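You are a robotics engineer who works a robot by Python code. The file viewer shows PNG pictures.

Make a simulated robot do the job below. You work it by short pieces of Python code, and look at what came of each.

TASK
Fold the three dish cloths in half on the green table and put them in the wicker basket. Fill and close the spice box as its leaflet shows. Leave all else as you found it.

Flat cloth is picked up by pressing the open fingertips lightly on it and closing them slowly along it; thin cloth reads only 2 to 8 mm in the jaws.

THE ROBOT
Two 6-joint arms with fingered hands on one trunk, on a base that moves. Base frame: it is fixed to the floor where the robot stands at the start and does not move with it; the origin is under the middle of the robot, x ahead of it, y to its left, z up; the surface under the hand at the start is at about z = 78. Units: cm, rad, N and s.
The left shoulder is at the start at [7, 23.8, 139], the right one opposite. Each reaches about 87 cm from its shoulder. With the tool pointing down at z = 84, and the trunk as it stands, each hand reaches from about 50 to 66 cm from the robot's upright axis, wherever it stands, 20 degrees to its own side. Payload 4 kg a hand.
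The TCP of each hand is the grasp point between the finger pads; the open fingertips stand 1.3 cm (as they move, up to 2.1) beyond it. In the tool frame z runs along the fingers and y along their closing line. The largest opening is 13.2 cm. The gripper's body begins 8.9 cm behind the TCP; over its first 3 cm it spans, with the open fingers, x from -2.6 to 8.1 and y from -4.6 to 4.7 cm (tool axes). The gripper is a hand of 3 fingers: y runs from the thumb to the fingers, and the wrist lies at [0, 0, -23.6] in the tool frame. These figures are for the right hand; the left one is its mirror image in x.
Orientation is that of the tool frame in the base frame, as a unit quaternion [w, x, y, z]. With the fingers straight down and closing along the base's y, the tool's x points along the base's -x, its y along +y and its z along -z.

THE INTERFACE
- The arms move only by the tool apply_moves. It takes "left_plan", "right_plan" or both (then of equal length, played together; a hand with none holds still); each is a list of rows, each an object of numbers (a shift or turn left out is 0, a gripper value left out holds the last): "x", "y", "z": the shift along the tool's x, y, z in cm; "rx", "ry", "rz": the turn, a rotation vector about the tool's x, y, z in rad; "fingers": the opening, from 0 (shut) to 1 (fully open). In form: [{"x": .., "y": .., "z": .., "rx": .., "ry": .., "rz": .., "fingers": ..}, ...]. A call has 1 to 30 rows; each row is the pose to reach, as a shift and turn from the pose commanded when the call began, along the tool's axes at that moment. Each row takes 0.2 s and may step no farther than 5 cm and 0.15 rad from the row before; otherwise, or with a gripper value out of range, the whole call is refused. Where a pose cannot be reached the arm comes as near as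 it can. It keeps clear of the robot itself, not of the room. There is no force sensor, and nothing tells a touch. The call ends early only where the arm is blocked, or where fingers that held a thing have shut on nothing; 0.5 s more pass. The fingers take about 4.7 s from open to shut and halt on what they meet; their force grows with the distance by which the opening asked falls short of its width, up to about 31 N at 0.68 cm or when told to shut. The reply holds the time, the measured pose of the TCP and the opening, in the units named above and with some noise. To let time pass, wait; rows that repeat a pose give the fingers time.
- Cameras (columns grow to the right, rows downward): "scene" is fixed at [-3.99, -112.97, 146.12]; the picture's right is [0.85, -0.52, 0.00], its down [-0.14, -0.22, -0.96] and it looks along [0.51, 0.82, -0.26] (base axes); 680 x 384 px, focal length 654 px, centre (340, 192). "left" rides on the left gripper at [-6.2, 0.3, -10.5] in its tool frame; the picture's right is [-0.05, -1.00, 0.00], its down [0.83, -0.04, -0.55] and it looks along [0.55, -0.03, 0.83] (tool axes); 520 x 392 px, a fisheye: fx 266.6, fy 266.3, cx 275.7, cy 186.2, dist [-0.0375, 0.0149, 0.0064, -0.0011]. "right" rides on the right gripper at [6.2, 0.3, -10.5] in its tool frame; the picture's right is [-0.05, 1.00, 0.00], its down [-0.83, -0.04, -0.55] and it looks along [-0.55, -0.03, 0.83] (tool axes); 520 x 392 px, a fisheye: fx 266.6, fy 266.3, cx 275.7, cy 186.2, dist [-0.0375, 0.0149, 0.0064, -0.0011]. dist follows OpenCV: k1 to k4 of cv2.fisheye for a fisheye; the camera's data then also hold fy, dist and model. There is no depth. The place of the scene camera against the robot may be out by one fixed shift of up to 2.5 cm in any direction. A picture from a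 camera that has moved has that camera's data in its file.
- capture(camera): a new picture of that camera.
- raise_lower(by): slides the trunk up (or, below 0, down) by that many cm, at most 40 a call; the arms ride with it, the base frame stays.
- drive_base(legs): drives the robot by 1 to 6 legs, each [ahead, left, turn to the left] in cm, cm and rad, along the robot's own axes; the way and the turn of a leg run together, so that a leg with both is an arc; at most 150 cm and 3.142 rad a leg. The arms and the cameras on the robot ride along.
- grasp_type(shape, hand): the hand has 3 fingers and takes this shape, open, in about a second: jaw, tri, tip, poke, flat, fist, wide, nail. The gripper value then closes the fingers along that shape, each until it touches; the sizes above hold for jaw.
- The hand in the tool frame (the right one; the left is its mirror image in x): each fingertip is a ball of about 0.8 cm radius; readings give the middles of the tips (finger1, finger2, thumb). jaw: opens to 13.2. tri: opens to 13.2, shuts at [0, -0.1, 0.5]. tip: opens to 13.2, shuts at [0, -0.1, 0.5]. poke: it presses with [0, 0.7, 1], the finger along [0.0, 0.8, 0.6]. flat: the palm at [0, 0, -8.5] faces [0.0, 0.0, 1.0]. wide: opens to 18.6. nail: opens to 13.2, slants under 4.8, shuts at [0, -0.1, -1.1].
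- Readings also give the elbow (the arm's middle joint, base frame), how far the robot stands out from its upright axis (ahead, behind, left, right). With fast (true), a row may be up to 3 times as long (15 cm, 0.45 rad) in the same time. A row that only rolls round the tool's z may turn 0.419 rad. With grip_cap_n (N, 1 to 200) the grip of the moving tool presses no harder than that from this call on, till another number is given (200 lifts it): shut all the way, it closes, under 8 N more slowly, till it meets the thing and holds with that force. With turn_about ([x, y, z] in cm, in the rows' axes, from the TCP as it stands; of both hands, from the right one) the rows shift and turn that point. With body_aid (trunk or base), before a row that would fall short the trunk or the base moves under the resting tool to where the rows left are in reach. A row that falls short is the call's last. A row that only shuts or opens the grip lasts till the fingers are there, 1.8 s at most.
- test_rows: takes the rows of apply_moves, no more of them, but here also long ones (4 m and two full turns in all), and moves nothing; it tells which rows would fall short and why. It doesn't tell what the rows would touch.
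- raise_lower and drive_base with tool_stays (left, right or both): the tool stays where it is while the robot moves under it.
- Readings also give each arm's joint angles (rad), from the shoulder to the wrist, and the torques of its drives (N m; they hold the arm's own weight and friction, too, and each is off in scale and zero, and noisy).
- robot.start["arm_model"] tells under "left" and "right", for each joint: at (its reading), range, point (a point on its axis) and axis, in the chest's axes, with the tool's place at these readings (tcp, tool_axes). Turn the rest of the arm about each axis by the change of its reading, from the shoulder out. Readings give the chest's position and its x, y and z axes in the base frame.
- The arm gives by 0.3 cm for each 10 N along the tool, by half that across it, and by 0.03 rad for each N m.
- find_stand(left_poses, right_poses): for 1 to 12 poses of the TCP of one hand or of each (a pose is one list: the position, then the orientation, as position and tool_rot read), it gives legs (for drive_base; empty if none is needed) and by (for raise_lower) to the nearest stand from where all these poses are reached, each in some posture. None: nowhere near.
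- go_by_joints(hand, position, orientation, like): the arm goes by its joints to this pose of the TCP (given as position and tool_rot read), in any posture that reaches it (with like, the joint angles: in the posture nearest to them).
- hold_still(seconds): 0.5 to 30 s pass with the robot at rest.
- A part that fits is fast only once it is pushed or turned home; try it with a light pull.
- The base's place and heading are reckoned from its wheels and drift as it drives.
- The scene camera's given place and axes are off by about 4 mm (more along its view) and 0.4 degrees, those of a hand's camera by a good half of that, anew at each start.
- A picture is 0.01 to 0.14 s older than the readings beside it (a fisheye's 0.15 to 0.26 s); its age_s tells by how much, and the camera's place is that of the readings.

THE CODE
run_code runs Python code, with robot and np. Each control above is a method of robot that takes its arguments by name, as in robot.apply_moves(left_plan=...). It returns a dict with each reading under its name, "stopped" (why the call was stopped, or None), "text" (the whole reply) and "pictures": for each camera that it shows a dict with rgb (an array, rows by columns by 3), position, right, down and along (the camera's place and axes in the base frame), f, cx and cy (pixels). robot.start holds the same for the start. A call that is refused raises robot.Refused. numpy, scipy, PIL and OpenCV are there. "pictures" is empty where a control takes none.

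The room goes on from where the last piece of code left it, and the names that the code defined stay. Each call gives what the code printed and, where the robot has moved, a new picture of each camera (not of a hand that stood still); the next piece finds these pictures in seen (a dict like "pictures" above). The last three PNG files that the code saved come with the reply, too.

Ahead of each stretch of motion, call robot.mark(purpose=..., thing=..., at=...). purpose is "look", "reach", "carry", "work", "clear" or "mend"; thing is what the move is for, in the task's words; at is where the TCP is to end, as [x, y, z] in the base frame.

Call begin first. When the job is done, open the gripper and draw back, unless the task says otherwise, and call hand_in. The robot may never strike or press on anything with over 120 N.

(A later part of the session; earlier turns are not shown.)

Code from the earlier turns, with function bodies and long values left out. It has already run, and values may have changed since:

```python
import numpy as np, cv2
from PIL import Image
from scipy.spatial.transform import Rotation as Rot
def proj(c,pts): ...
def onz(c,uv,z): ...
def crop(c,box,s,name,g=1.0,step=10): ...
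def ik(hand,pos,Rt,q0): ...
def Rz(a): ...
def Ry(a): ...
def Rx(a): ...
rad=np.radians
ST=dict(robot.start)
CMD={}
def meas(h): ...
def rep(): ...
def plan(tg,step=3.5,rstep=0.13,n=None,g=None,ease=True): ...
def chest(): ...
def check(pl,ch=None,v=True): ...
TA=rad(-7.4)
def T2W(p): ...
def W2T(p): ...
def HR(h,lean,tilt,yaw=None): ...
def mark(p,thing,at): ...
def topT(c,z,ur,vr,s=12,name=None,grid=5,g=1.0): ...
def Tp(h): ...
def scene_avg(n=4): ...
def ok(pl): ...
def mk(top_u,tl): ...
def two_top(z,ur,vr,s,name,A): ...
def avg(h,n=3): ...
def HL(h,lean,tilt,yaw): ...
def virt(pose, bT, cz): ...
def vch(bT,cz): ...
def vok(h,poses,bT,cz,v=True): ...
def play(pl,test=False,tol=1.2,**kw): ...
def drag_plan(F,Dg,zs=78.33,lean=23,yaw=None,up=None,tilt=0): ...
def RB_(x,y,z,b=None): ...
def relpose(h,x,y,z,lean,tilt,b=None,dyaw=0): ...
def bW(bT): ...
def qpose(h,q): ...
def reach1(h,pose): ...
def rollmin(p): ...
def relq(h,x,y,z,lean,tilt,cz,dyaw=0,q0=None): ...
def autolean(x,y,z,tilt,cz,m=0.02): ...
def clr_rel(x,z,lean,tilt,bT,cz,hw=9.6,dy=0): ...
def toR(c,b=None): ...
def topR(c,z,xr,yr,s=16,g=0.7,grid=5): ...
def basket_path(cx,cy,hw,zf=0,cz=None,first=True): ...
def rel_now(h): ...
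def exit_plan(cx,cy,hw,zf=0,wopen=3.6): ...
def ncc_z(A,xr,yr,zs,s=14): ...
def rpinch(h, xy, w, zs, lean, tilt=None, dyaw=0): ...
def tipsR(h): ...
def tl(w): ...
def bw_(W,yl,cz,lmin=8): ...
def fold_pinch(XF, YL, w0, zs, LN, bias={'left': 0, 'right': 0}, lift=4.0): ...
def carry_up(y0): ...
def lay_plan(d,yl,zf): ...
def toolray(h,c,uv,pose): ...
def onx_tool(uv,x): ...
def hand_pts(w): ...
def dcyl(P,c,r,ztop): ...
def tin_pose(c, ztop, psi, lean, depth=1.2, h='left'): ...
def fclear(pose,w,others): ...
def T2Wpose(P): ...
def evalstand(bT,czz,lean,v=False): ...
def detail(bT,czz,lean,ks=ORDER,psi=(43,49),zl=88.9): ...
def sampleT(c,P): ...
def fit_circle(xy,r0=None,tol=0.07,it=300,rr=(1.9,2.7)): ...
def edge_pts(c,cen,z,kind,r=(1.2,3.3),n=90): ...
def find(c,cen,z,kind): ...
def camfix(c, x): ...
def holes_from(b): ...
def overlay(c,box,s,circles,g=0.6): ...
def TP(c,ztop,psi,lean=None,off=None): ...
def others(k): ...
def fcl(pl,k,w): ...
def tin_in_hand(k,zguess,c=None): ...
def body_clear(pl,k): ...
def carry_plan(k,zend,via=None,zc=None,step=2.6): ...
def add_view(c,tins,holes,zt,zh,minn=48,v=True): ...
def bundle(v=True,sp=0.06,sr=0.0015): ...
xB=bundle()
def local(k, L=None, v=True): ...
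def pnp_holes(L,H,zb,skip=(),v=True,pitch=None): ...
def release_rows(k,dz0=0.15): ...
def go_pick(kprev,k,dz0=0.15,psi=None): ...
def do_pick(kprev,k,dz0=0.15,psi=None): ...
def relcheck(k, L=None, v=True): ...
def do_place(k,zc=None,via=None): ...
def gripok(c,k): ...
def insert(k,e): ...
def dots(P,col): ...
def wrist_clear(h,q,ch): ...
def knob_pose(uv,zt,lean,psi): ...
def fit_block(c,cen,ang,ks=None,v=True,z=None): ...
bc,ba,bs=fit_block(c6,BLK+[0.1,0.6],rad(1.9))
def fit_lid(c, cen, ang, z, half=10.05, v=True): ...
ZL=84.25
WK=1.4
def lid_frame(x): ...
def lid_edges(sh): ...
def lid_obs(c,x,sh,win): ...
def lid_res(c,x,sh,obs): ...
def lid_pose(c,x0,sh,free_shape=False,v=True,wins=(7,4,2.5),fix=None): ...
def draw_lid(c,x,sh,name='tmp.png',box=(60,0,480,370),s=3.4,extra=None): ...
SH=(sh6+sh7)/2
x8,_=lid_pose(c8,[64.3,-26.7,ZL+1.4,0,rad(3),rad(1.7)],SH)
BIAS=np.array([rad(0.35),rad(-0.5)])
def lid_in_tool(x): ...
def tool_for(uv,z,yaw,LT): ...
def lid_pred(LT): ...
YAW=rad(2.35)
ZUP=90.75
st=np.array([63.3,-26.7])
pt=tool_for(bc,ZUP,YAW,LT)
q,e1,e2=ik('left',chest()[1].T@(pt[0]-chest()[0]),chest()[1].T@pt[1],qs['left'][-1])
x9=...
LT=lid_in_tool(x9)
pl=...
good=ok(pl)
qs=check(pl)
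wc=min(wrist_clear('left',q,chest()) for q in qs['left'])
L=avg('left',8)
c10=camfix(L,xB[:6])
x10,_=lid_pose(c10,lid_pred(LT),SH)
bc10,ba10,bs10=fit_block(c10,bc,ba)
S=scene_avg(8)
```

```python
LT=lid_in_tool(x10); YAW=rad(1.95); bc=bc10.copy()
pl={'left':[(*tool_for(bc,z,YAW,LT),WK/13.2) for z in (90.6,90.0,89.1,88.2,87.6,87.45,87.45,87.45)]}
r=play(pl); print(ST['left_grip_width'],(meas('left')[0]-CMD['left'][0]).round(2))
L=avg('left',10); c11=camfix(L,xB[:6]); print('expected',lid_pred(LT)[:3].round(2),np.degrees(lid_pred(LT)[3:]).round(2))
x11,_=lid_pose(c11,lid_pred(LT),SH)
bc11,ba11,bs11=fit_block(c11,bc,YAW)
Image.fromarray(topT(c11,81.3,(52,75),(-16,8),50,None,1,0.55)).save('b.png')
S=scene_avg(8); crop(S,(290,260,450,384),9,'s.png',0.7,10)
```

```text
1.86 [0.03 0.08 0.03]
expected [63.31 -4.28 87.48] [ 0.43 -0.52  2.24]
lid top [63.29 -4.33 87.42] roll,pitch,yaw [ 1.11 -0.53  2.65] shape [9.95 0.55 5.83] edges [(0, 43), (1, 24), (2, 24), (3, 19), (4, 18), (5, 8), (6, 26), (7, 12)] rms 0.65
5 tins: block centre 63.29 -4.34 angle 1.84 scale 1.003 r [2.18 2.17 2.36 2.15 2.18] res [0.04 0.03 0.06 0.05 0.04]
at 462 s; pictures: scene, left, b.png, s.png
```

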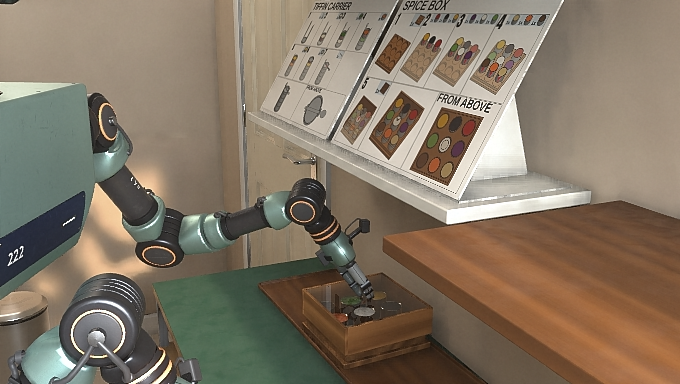

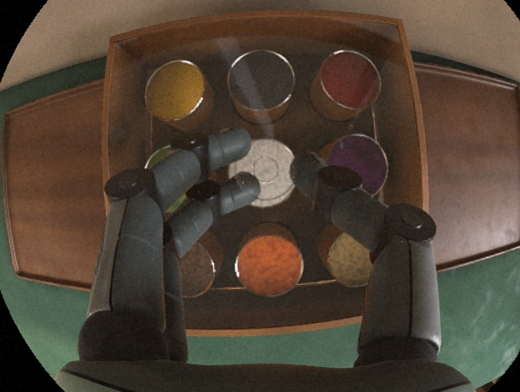

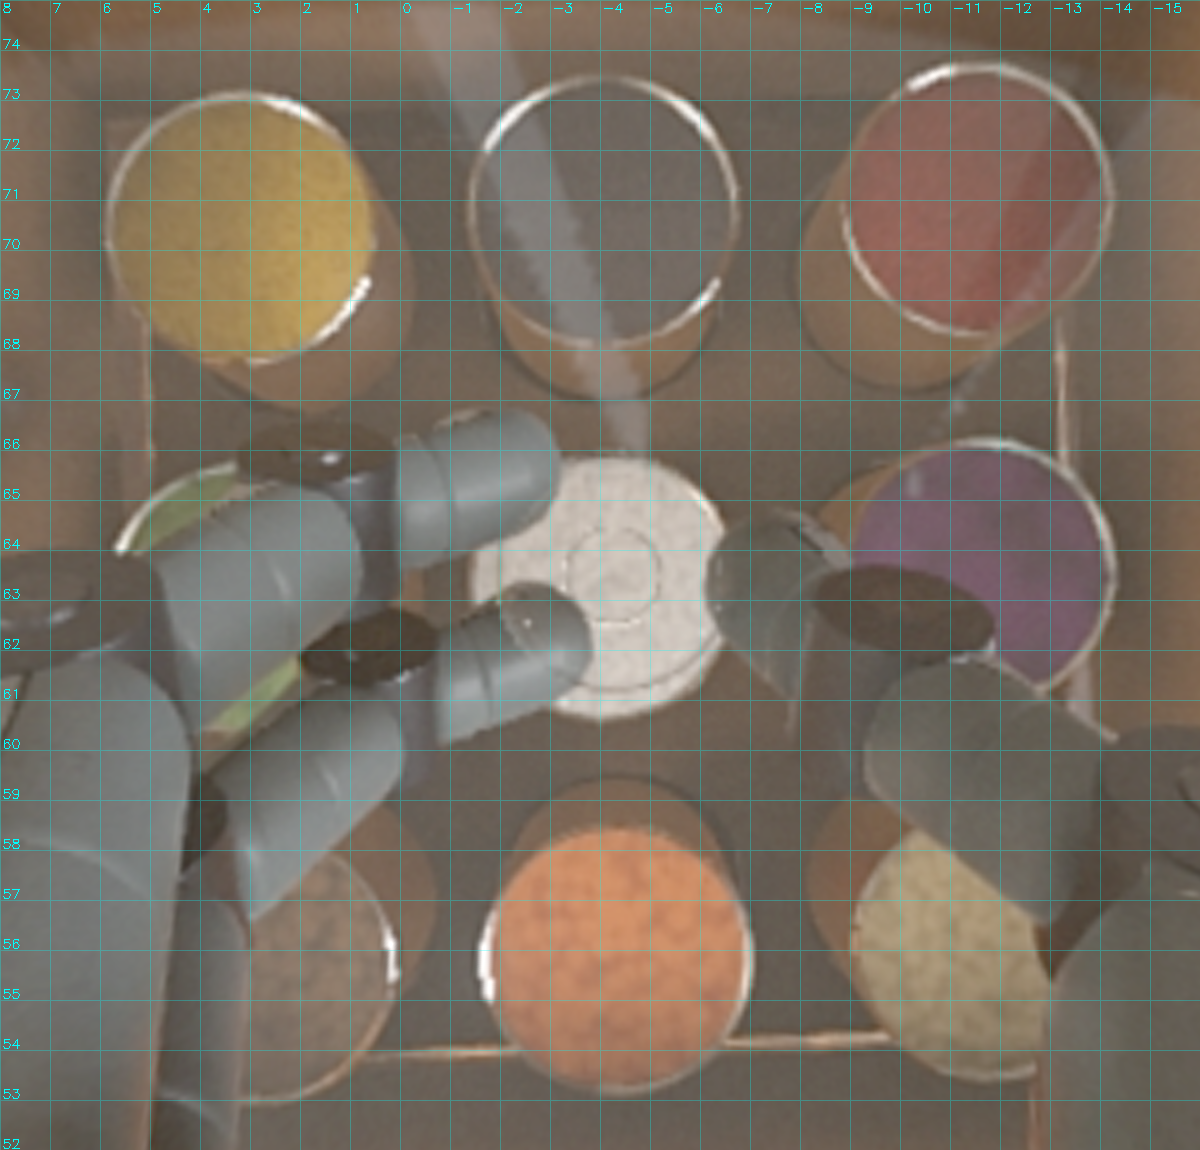

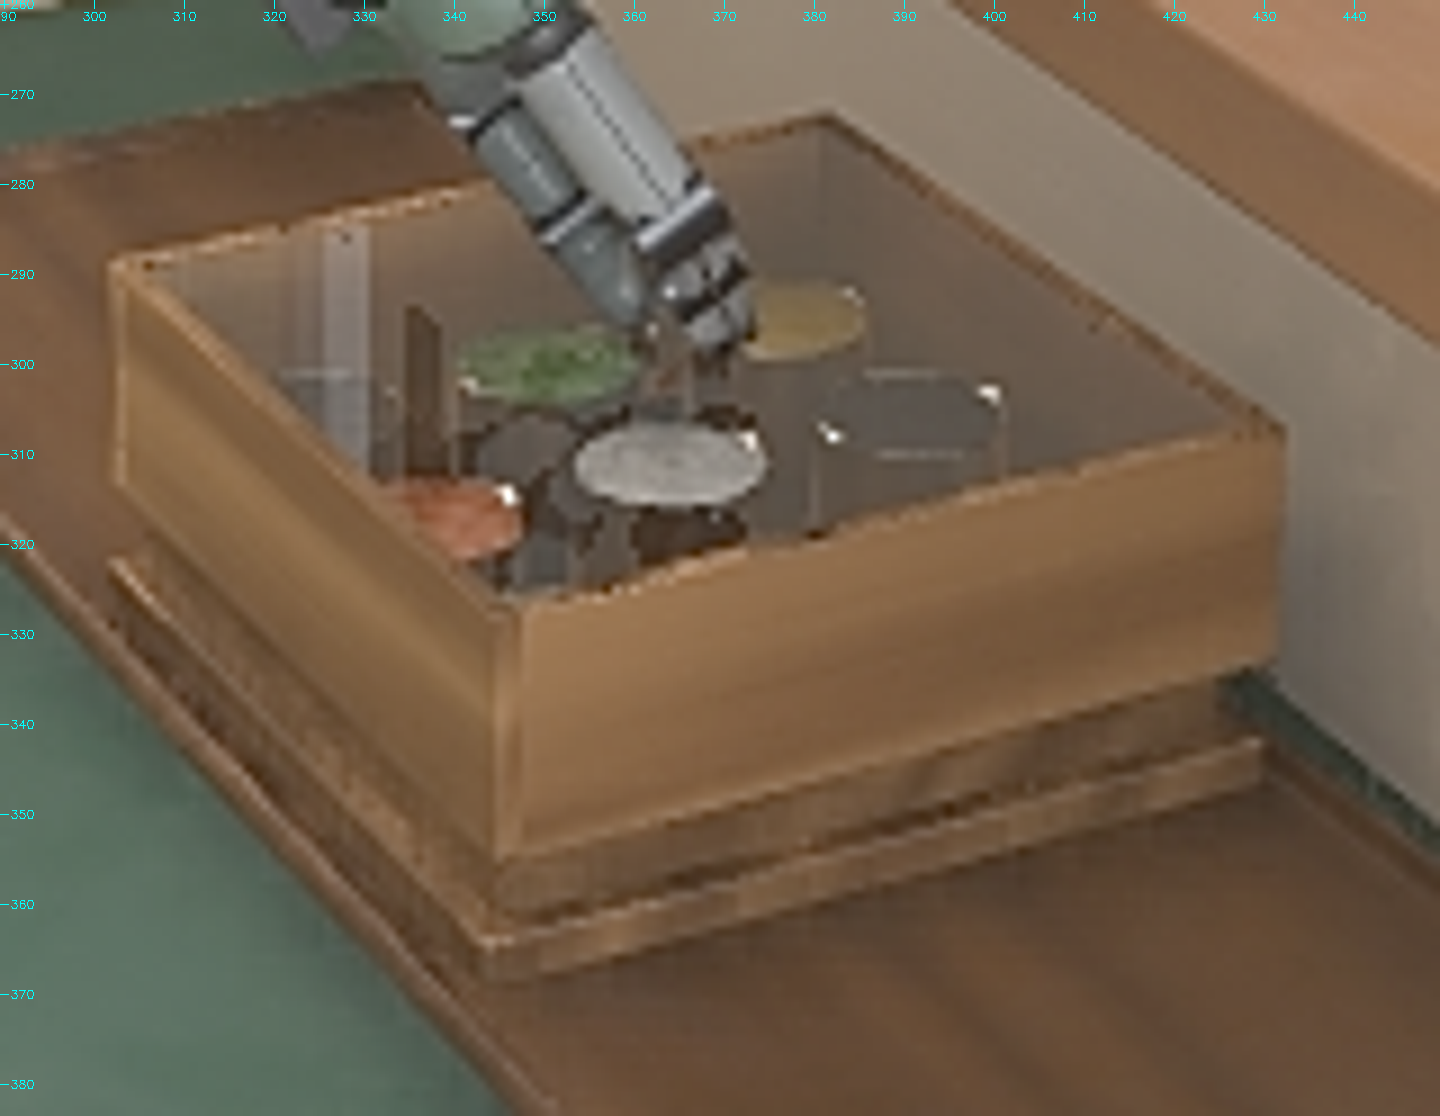

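```python
YAW=rad(1.62); tgt=bc+[-0.08,0.04]
pl={'left':[(*tool_for(tgt,z,YAW,LT),WK/13.2) for z in (87.3,86.9,86.45,86.0,85.6,85.3,85.2,85.2)]}
r=play(pl); print(ST['left_grip_width'],np.round(ST['left_fingertips'],2).tolist(),(meas('left')[0]-CMD['left'][0]).round(2))
L=avg('left',8); c12=camfix(L,xB[:6]); print('expected',lid_pred(LT)[:3].round(2),np.degrees(lid_pred(LT)[3:]).round(2))
bc12,ba12,bs12=fit_block(c12,bc,rad(1.85))
S=scene_avg(8); crop(S,(290,260,450,384),9,'s.png',0.7,10)
```

```text
1.89 [[-1.16, 1.8, 0.5], [1.17, 1.33, 0.29], [0.0, -1.75, 0.38]] [-0.   -0.01  0.3 ]
expected [63.22 -4.34 85.5 ] [ 0.48 -0.67  1.65]
6 tins: block centre 63.27 -4.33 angle 1.88 scale 1.002 r [2.18 2.17 2.27 2.21 2.14 2.16] res [0.02 0.04 0.06 0.03 0.03 0.03]
at 464 s; pictures: scene, left, s.png
```

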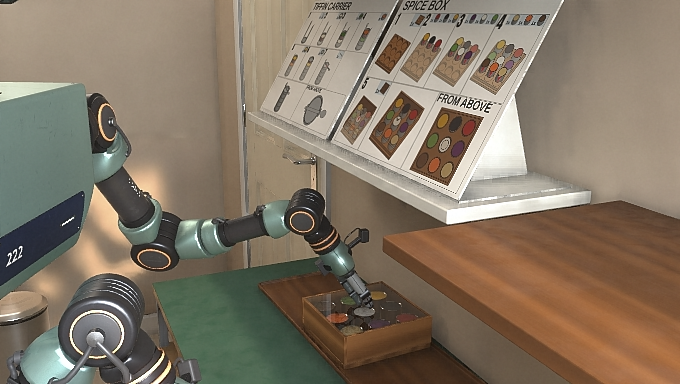

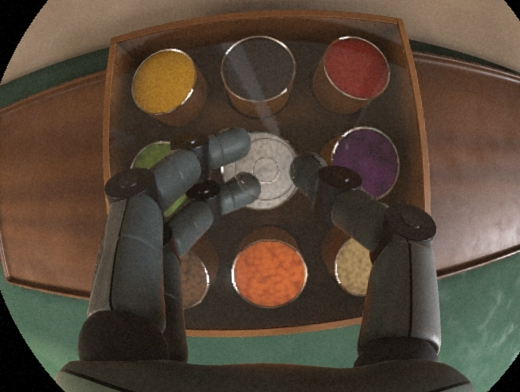

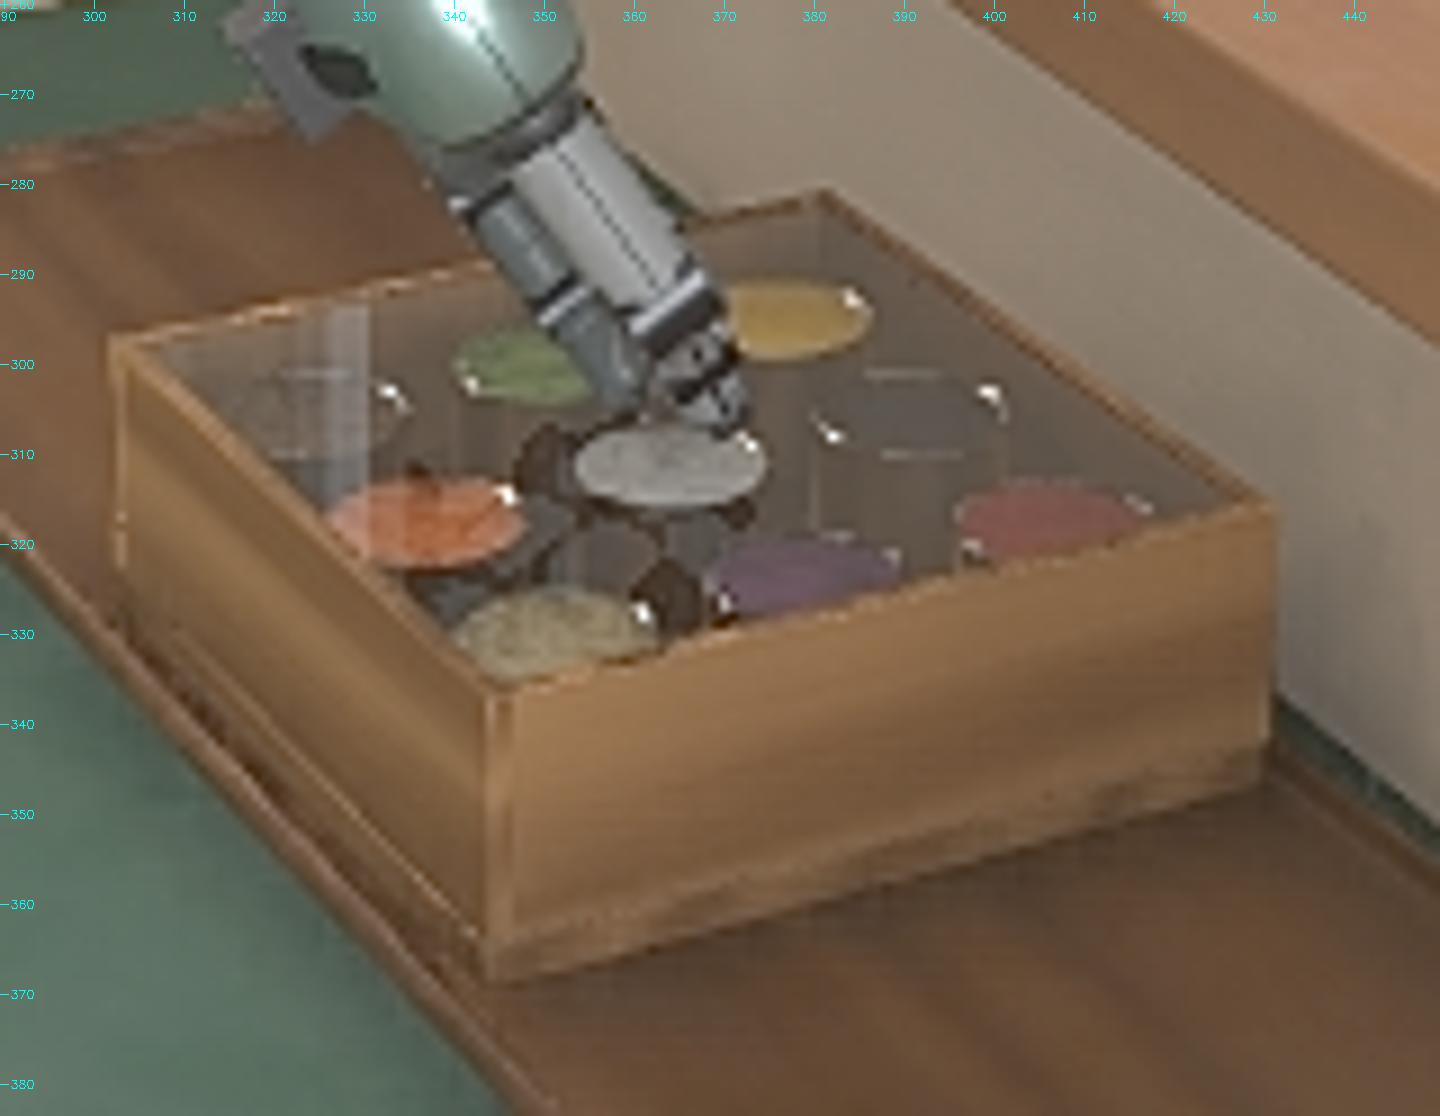

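```python
p0,R0=CMD['left']
print(W2T(p0))
pA=p0+np.array([0,0,0.3])
pB=p0+np.array([0,0,0.3])-R0[:,2]*4.0
pC=T2W([45,0,95])
RC=HR('left',25,0,TA+rad(86))
print(W2T(pB))
save=dict(CMD)
pl=plan({'left':[(pB,R0),(T2W([53,-3,92.0]),R0),(pC,R0)]},step=3.0,g=4.8/13.2)
qs=check(pl)
print([round(wrist_clear('left',q,chest()),1) for q in qs['left']])
print(ok(pl))
print([W2T(r[0]).round(1).tolist() for r in pl['left']])
rep()
```

```text
[63.04240951 -4.68494497 86.95456892]
[60.94590407 -4.4843198  90.65521805]
left 10 worst [1.965 0.247] min [-0.5   0.58  0.    1.89  0.32 -1.54  2.15] max [ 0.1   1.54  0.    2.51  0.58 -1.24  3.  ]
[np.float64(5.5), np.float64(4.1), np.float64(4.1), np.float64(5.5), np.float64(7.7), np.float64(9.9), np.float64(12.1), np.float64(13.8), np.float64(15.1), np.float64(15.1)]
1 left hand would fall short: row 8, 9, 10 (row 8: joint 6 at its end (1 is at the shoulder); short by 1.2 cm and 0.0 rad; the last pose is in reach with the trunk moved by 10.0 cm; with body_aid the robot looks for a place from which the rows are in reach)
left fingertips at the last pose, as now bent (base frame): [[46.2, -4.3, 95.1], [44.0, -4.3, 94.0], [44.4, -7.5, 94.7]]
False
[[62.5, -4.7, 88.5], [61.5, -4.6, 90.2], [60.0, -4.4, 91.0], [57.6, -4.0, 91.4], [54.7, -3.4, 91.7], [52.1, -2.8, 92.2], [49.8, -2.0, 92.9], [47.8, -1.3, 93.7], [46.2, -0.5, 94.4], [45.0, -0.0, 95.0]]
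left [ 61.91 -12.78  87.25] z [ 0.516 -0.115 -0.849] y [ 0.207  0.978 -0.007] w 1.89 q [ 0.1   0.56  0.    1.86  0.3  -1.44  2.13] err [-0.   -0.01  0.3 ]
right [ 12.13 -60.02  95.09] z [ 0.385 -0.2   -0.901] y [ 0.724 -0.54   0.429] w 3.38 q [ 0.    0.28  0.    2.44  0.34 -1.96  0.26] err [0.02 0.05 0.  ]
base [-7.41, -14.33, -0.636] chest [-7.35, -14.63, 125.83] t 463.8
at 464 s; pictures: scene
```

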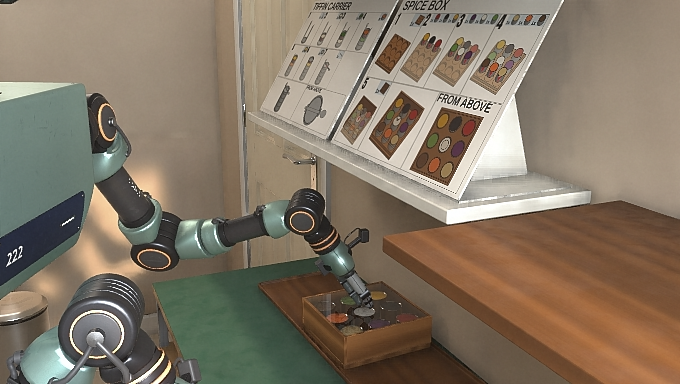

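```python
for (lean,end) in [(15,[47,0,94]),(10,[46,0,94]),(20,[49,-1,93.5]),(5,[46,2,94])]:
    RC=HR('left',lean,0,TA+rad(86))
    pl=plan({'left':[(pB,R0),(T2W(end),RC)]},step=3.0,g=4.8/13.2)
    qs=check(pl)
    print(lean,end,[round(float(wrist_clear('left',q,chest())),1) for q in qs['left']],ok(pl))
```

```text
left 9 worst [0.315 0.008] min [-0.33  0.58  0.    1.89  0.32 -1.7   2.15] max [ 0.1   1.57  0.    2.34  1.08 -1.26  2.87]
1 left hand would fall short: row 9 (row 9: the arm can't take that pose from this posture; short by 1.2 cm and 0.017 rad; the last pose is in reach with the trunk moved by 5.0 cm; with body_aid the robot looks for a place from which the rows are in reach)
left fingertips at the last pose, as now bent (base frame): [[48.2, -4.5, 93.7], [45.8, -4.5, 93.3], [46.3, -7.7, 93.6]]
15 [47, 0, 94] [5.5, 4.2, 3.3, 2.8, 2.9, 3.8, 5.2, 6.7, 8.0] False
left 9 worst [0.072 0.002] min [-0.31  0.58  0.    1.89  0.32 -1.75  2.15] max [ 0.1   1.57  0.    2.31  1.19 -1.29  2.82]
1 left hand would fall short: row 9 (row 9: the arm can't take that pose from this posture; short by 0.5 cm and 0.0 rad; the last pose is in reach with the trunk moved by 5.0 cm; with body_aid the robot looks for a place from which the rows are in reach)
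left fingertips at the last pose, as now bent (base frame): [[47.2, -4.4, 93.6], [44.7, -4.4, 93.4], [45.3, -7.6, 93.6]]
10 [46, 0, 94] [5.5, 4.1, 3.1, 2.4, 2.3, 3.1, 4.3, 5.7, 7.0] False
left 8 worst [0.002 0.   ] min [-0.23  0.58  0.    1.89  0.32 -1.66  2.15] max [ 0.1   1.25  0.    2.33  0.86 -1.47  2.73]
20 [49, -1, 93.5] [5.5, 4.1, 3.4, 3.2, 3.8, 5.1, 6.6, 8.0] True
left 9 worst [1.155 0.016] min [-0.21  0.58  0.    1.89  0.32 -1.76  2.15] max [ 0.1   1.41  0.    2.24  1.25 -1.44  2.67]
1 left hand would fall short: row 9 (row 9: the arm can't take that pose from this posture; short by 2.1 cm and 0.035 rad; the last pose is in reach with the trunk moved by 5.0 cm; with body_aid the robot looks for a place from which the rows are in reach)
left fingertips at the last pose, as now bent (base frame): [[47.4, -2.4, 93.5], [45.0, -2.4, 93.5], [45.5, -5.6, 93.6]]
5 [46, 2, 94] [5.4, 4.0, 2.8, 1.8, 1.4, 1.8, 2.7, 3.9, 4.6] False
at 464 s; pictures: scene
```

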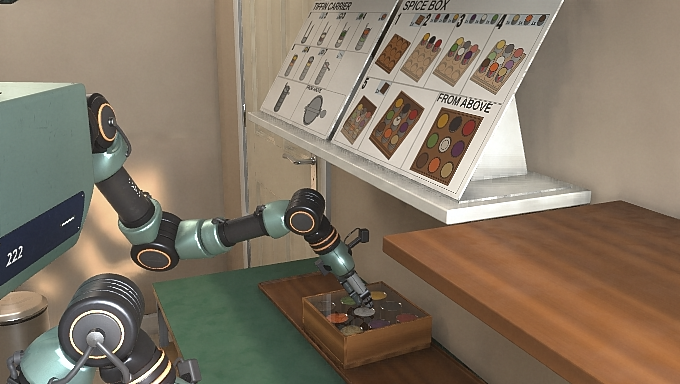

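```python
RC=HR('left',24,0,TA+rad(86)); pE=T2W([49,-1,93.5])
mark('clear','spice box lid',pE)
g=4.8/13.2
r=play({'left':[(pA,R0,g)]})
rep()
if ST['left_grip_width']<4.3:
    r=play({'left':[(pA,R0,g)]})
    print(ST['left_grip_width'])
```

```text
left [ 61.91 -12.77  87.24] z [ 0.512 -0.114 -0.851] y [ 0.205  0.979 -0.008] w 2.25 q [ 0.1   0.56  0.    1.86  0.3  -1.44  2.13] err [-0.   -0.   -0.01]
right [ 12.18 -60.01  95.08] z [ 0.382 -0.199 -0.902] y [ 0.725 -0.541  0.426] w 3.38 q [ 0.    0.27  0.    2.44  0.34 -1.96  0.26] err [ 0.07  0.06 -0.01]
base [-7.41, -14.33, -0.636] chest [-7.29, -14.63, 125.82] t 464.5
5.15
at 465 s; pictures: scene, left
```

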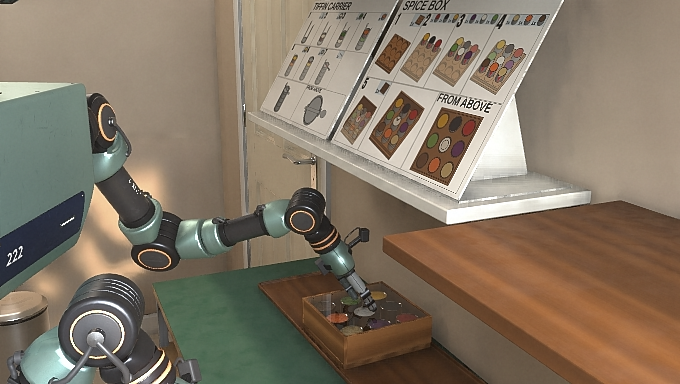

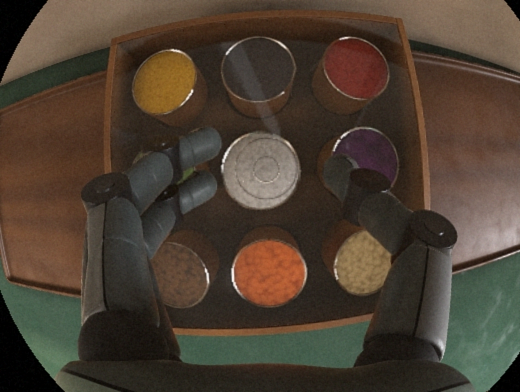

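```python
pl=plan({'left':[(pB,R0),(pE,RC)]},step=3.0,g=g)
qs=check(pl)
cl=[round(float(wrist_clear('left',q,chest())),1) for q in qs['left']]
o=ok(pl); print(cl,o)
if o and min(cl)>2.5:
    r=play(pl); rep()
    S=scene_avg(); crop(S,(290,260,450,384),9,'s.png',0.7,10)
```

```text
left 7 worst [0.005 0.   ] min [-0.33  0.59  0.    1.91  0.33 -1.62  2.16] max [ 0.1   1.39  0.    2.37  0.8  -1.34  2.87]
[5.1, 3.9, 3.6, 4.3, 5.9, 7.9, 9.9] True
left [48.45 -7.29 93.44] z [ 0.399 -0.083 -0.913] y [ 0.196  0.981 -0.003] w 4.83 q [-0.38  1.5   0.    2.38  0.82 -1.25  2.96] err [-0.01  0.01 -0.06]
right [ 12.19 -59.98  95.11] z [ 0.382 -0.199 -0.902] y [ 0.725 -0.541  0.426] w 3.38 q [ 0.    0.27  0.    2.44  0.34 -1.96  0.26] err [0.08 0.09 0.02]
base [-7.41, -14.33, -0.636] chest [-7.29, -14.57, 125.85] t 467.4
at 467 s; pictures: scene, left, s.png
```

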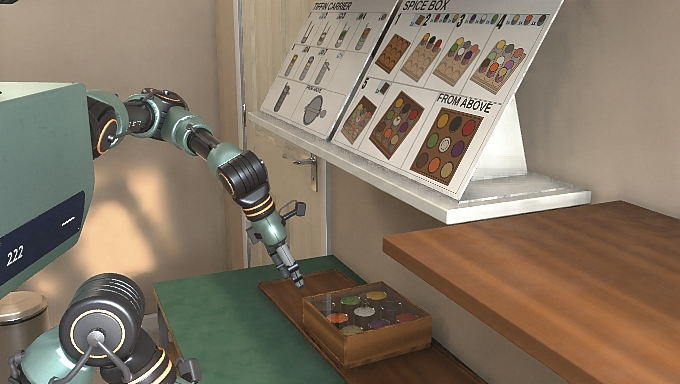

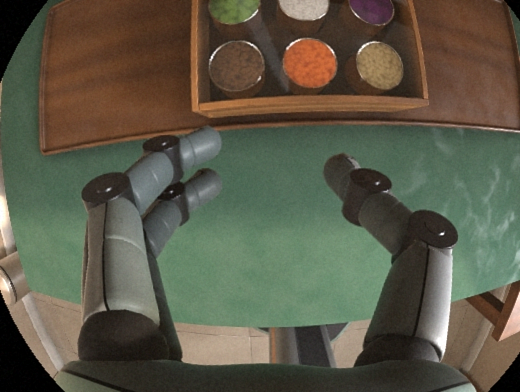

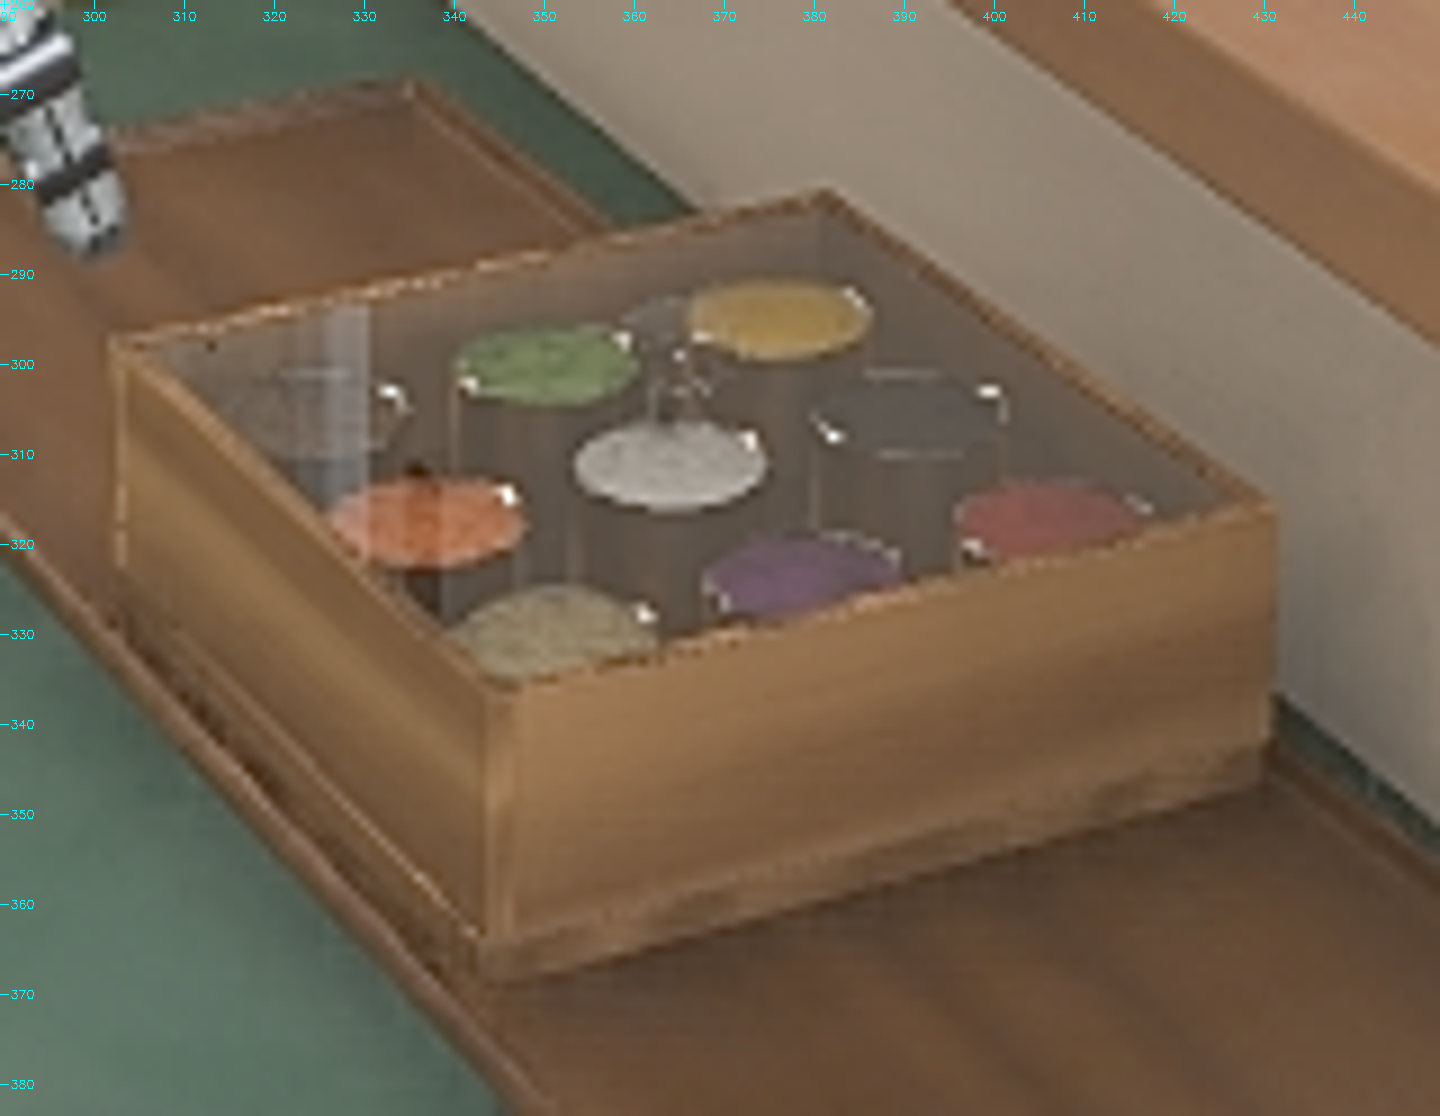

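```python
crop(S,(335,0,545,200),6,'leaf.png',0.9,20)
L=avg('left')
from PIL import Image
im=np.asarray(L['rgb'] if isinstance(L,dict) else L).astype(float)
im=np.clip(im,0,255).astype(np.uint8)
Image.fromarray(im[0:150,170:450]).resize((1120,600),Image.LANCZOS).save('l.png')
```

```text
at 467 s; pictures: leaf.png, l.png
```

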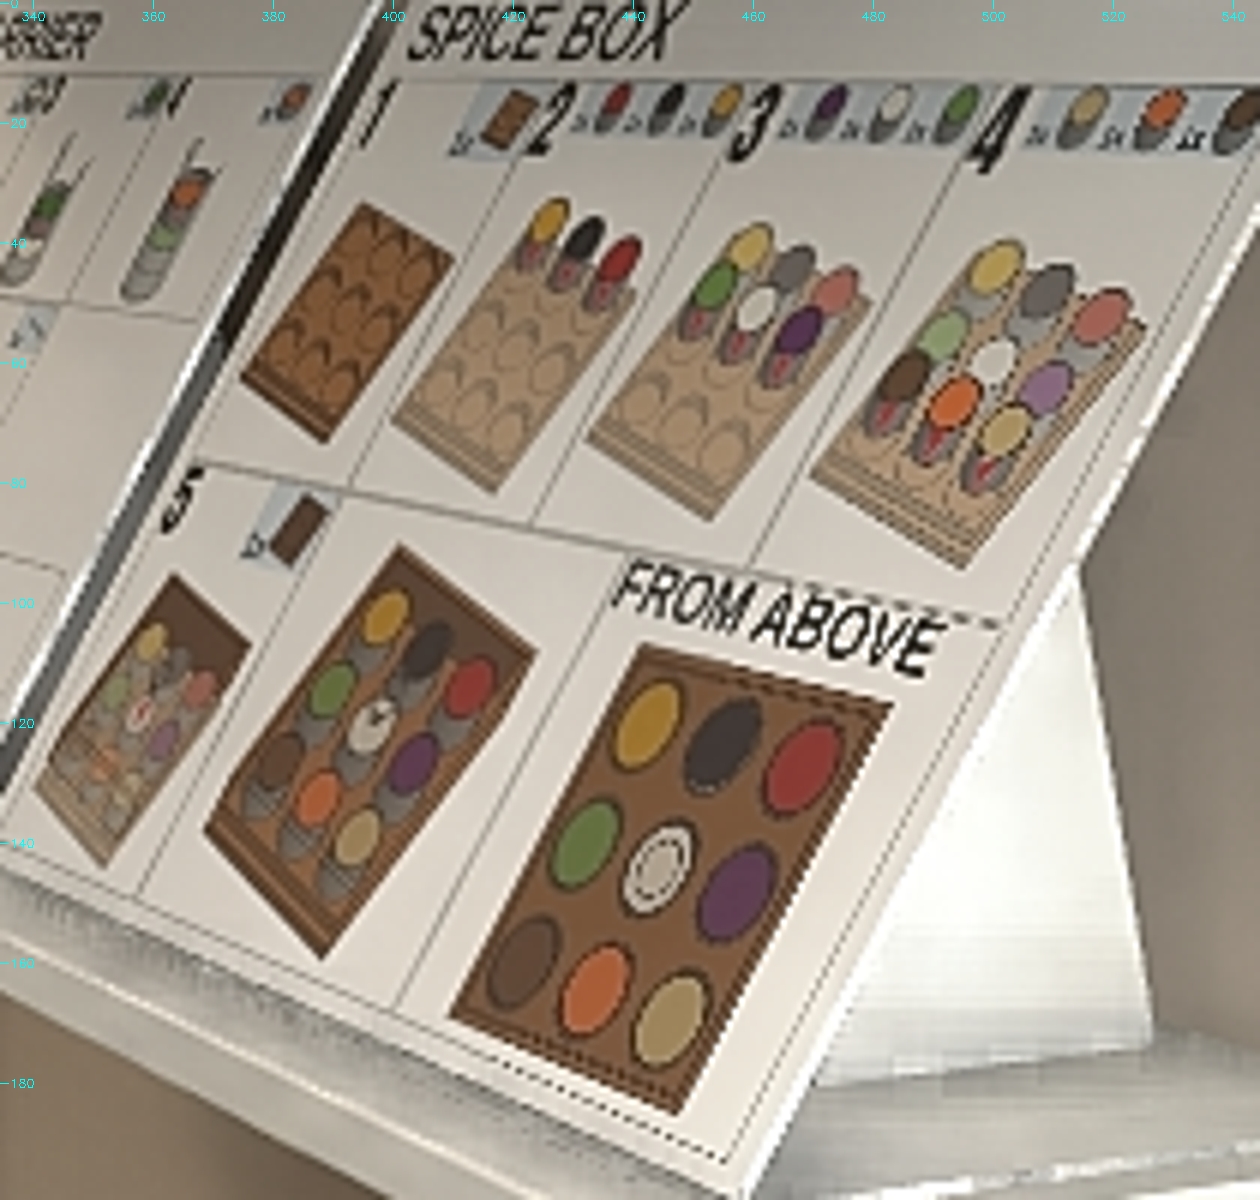

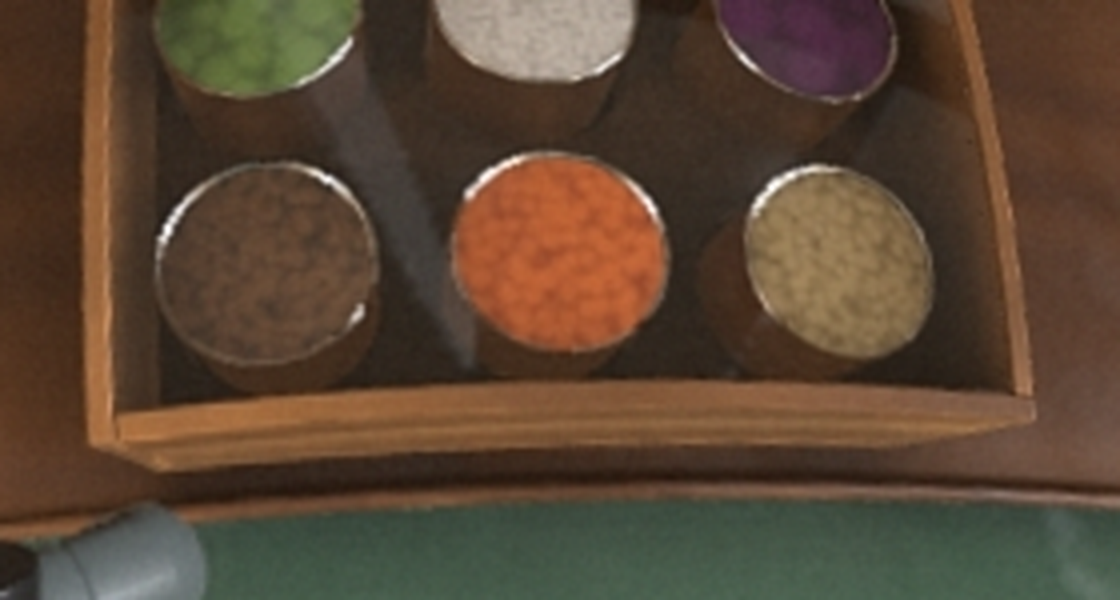

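Request:
hand_in()

```text
Handed in.
```

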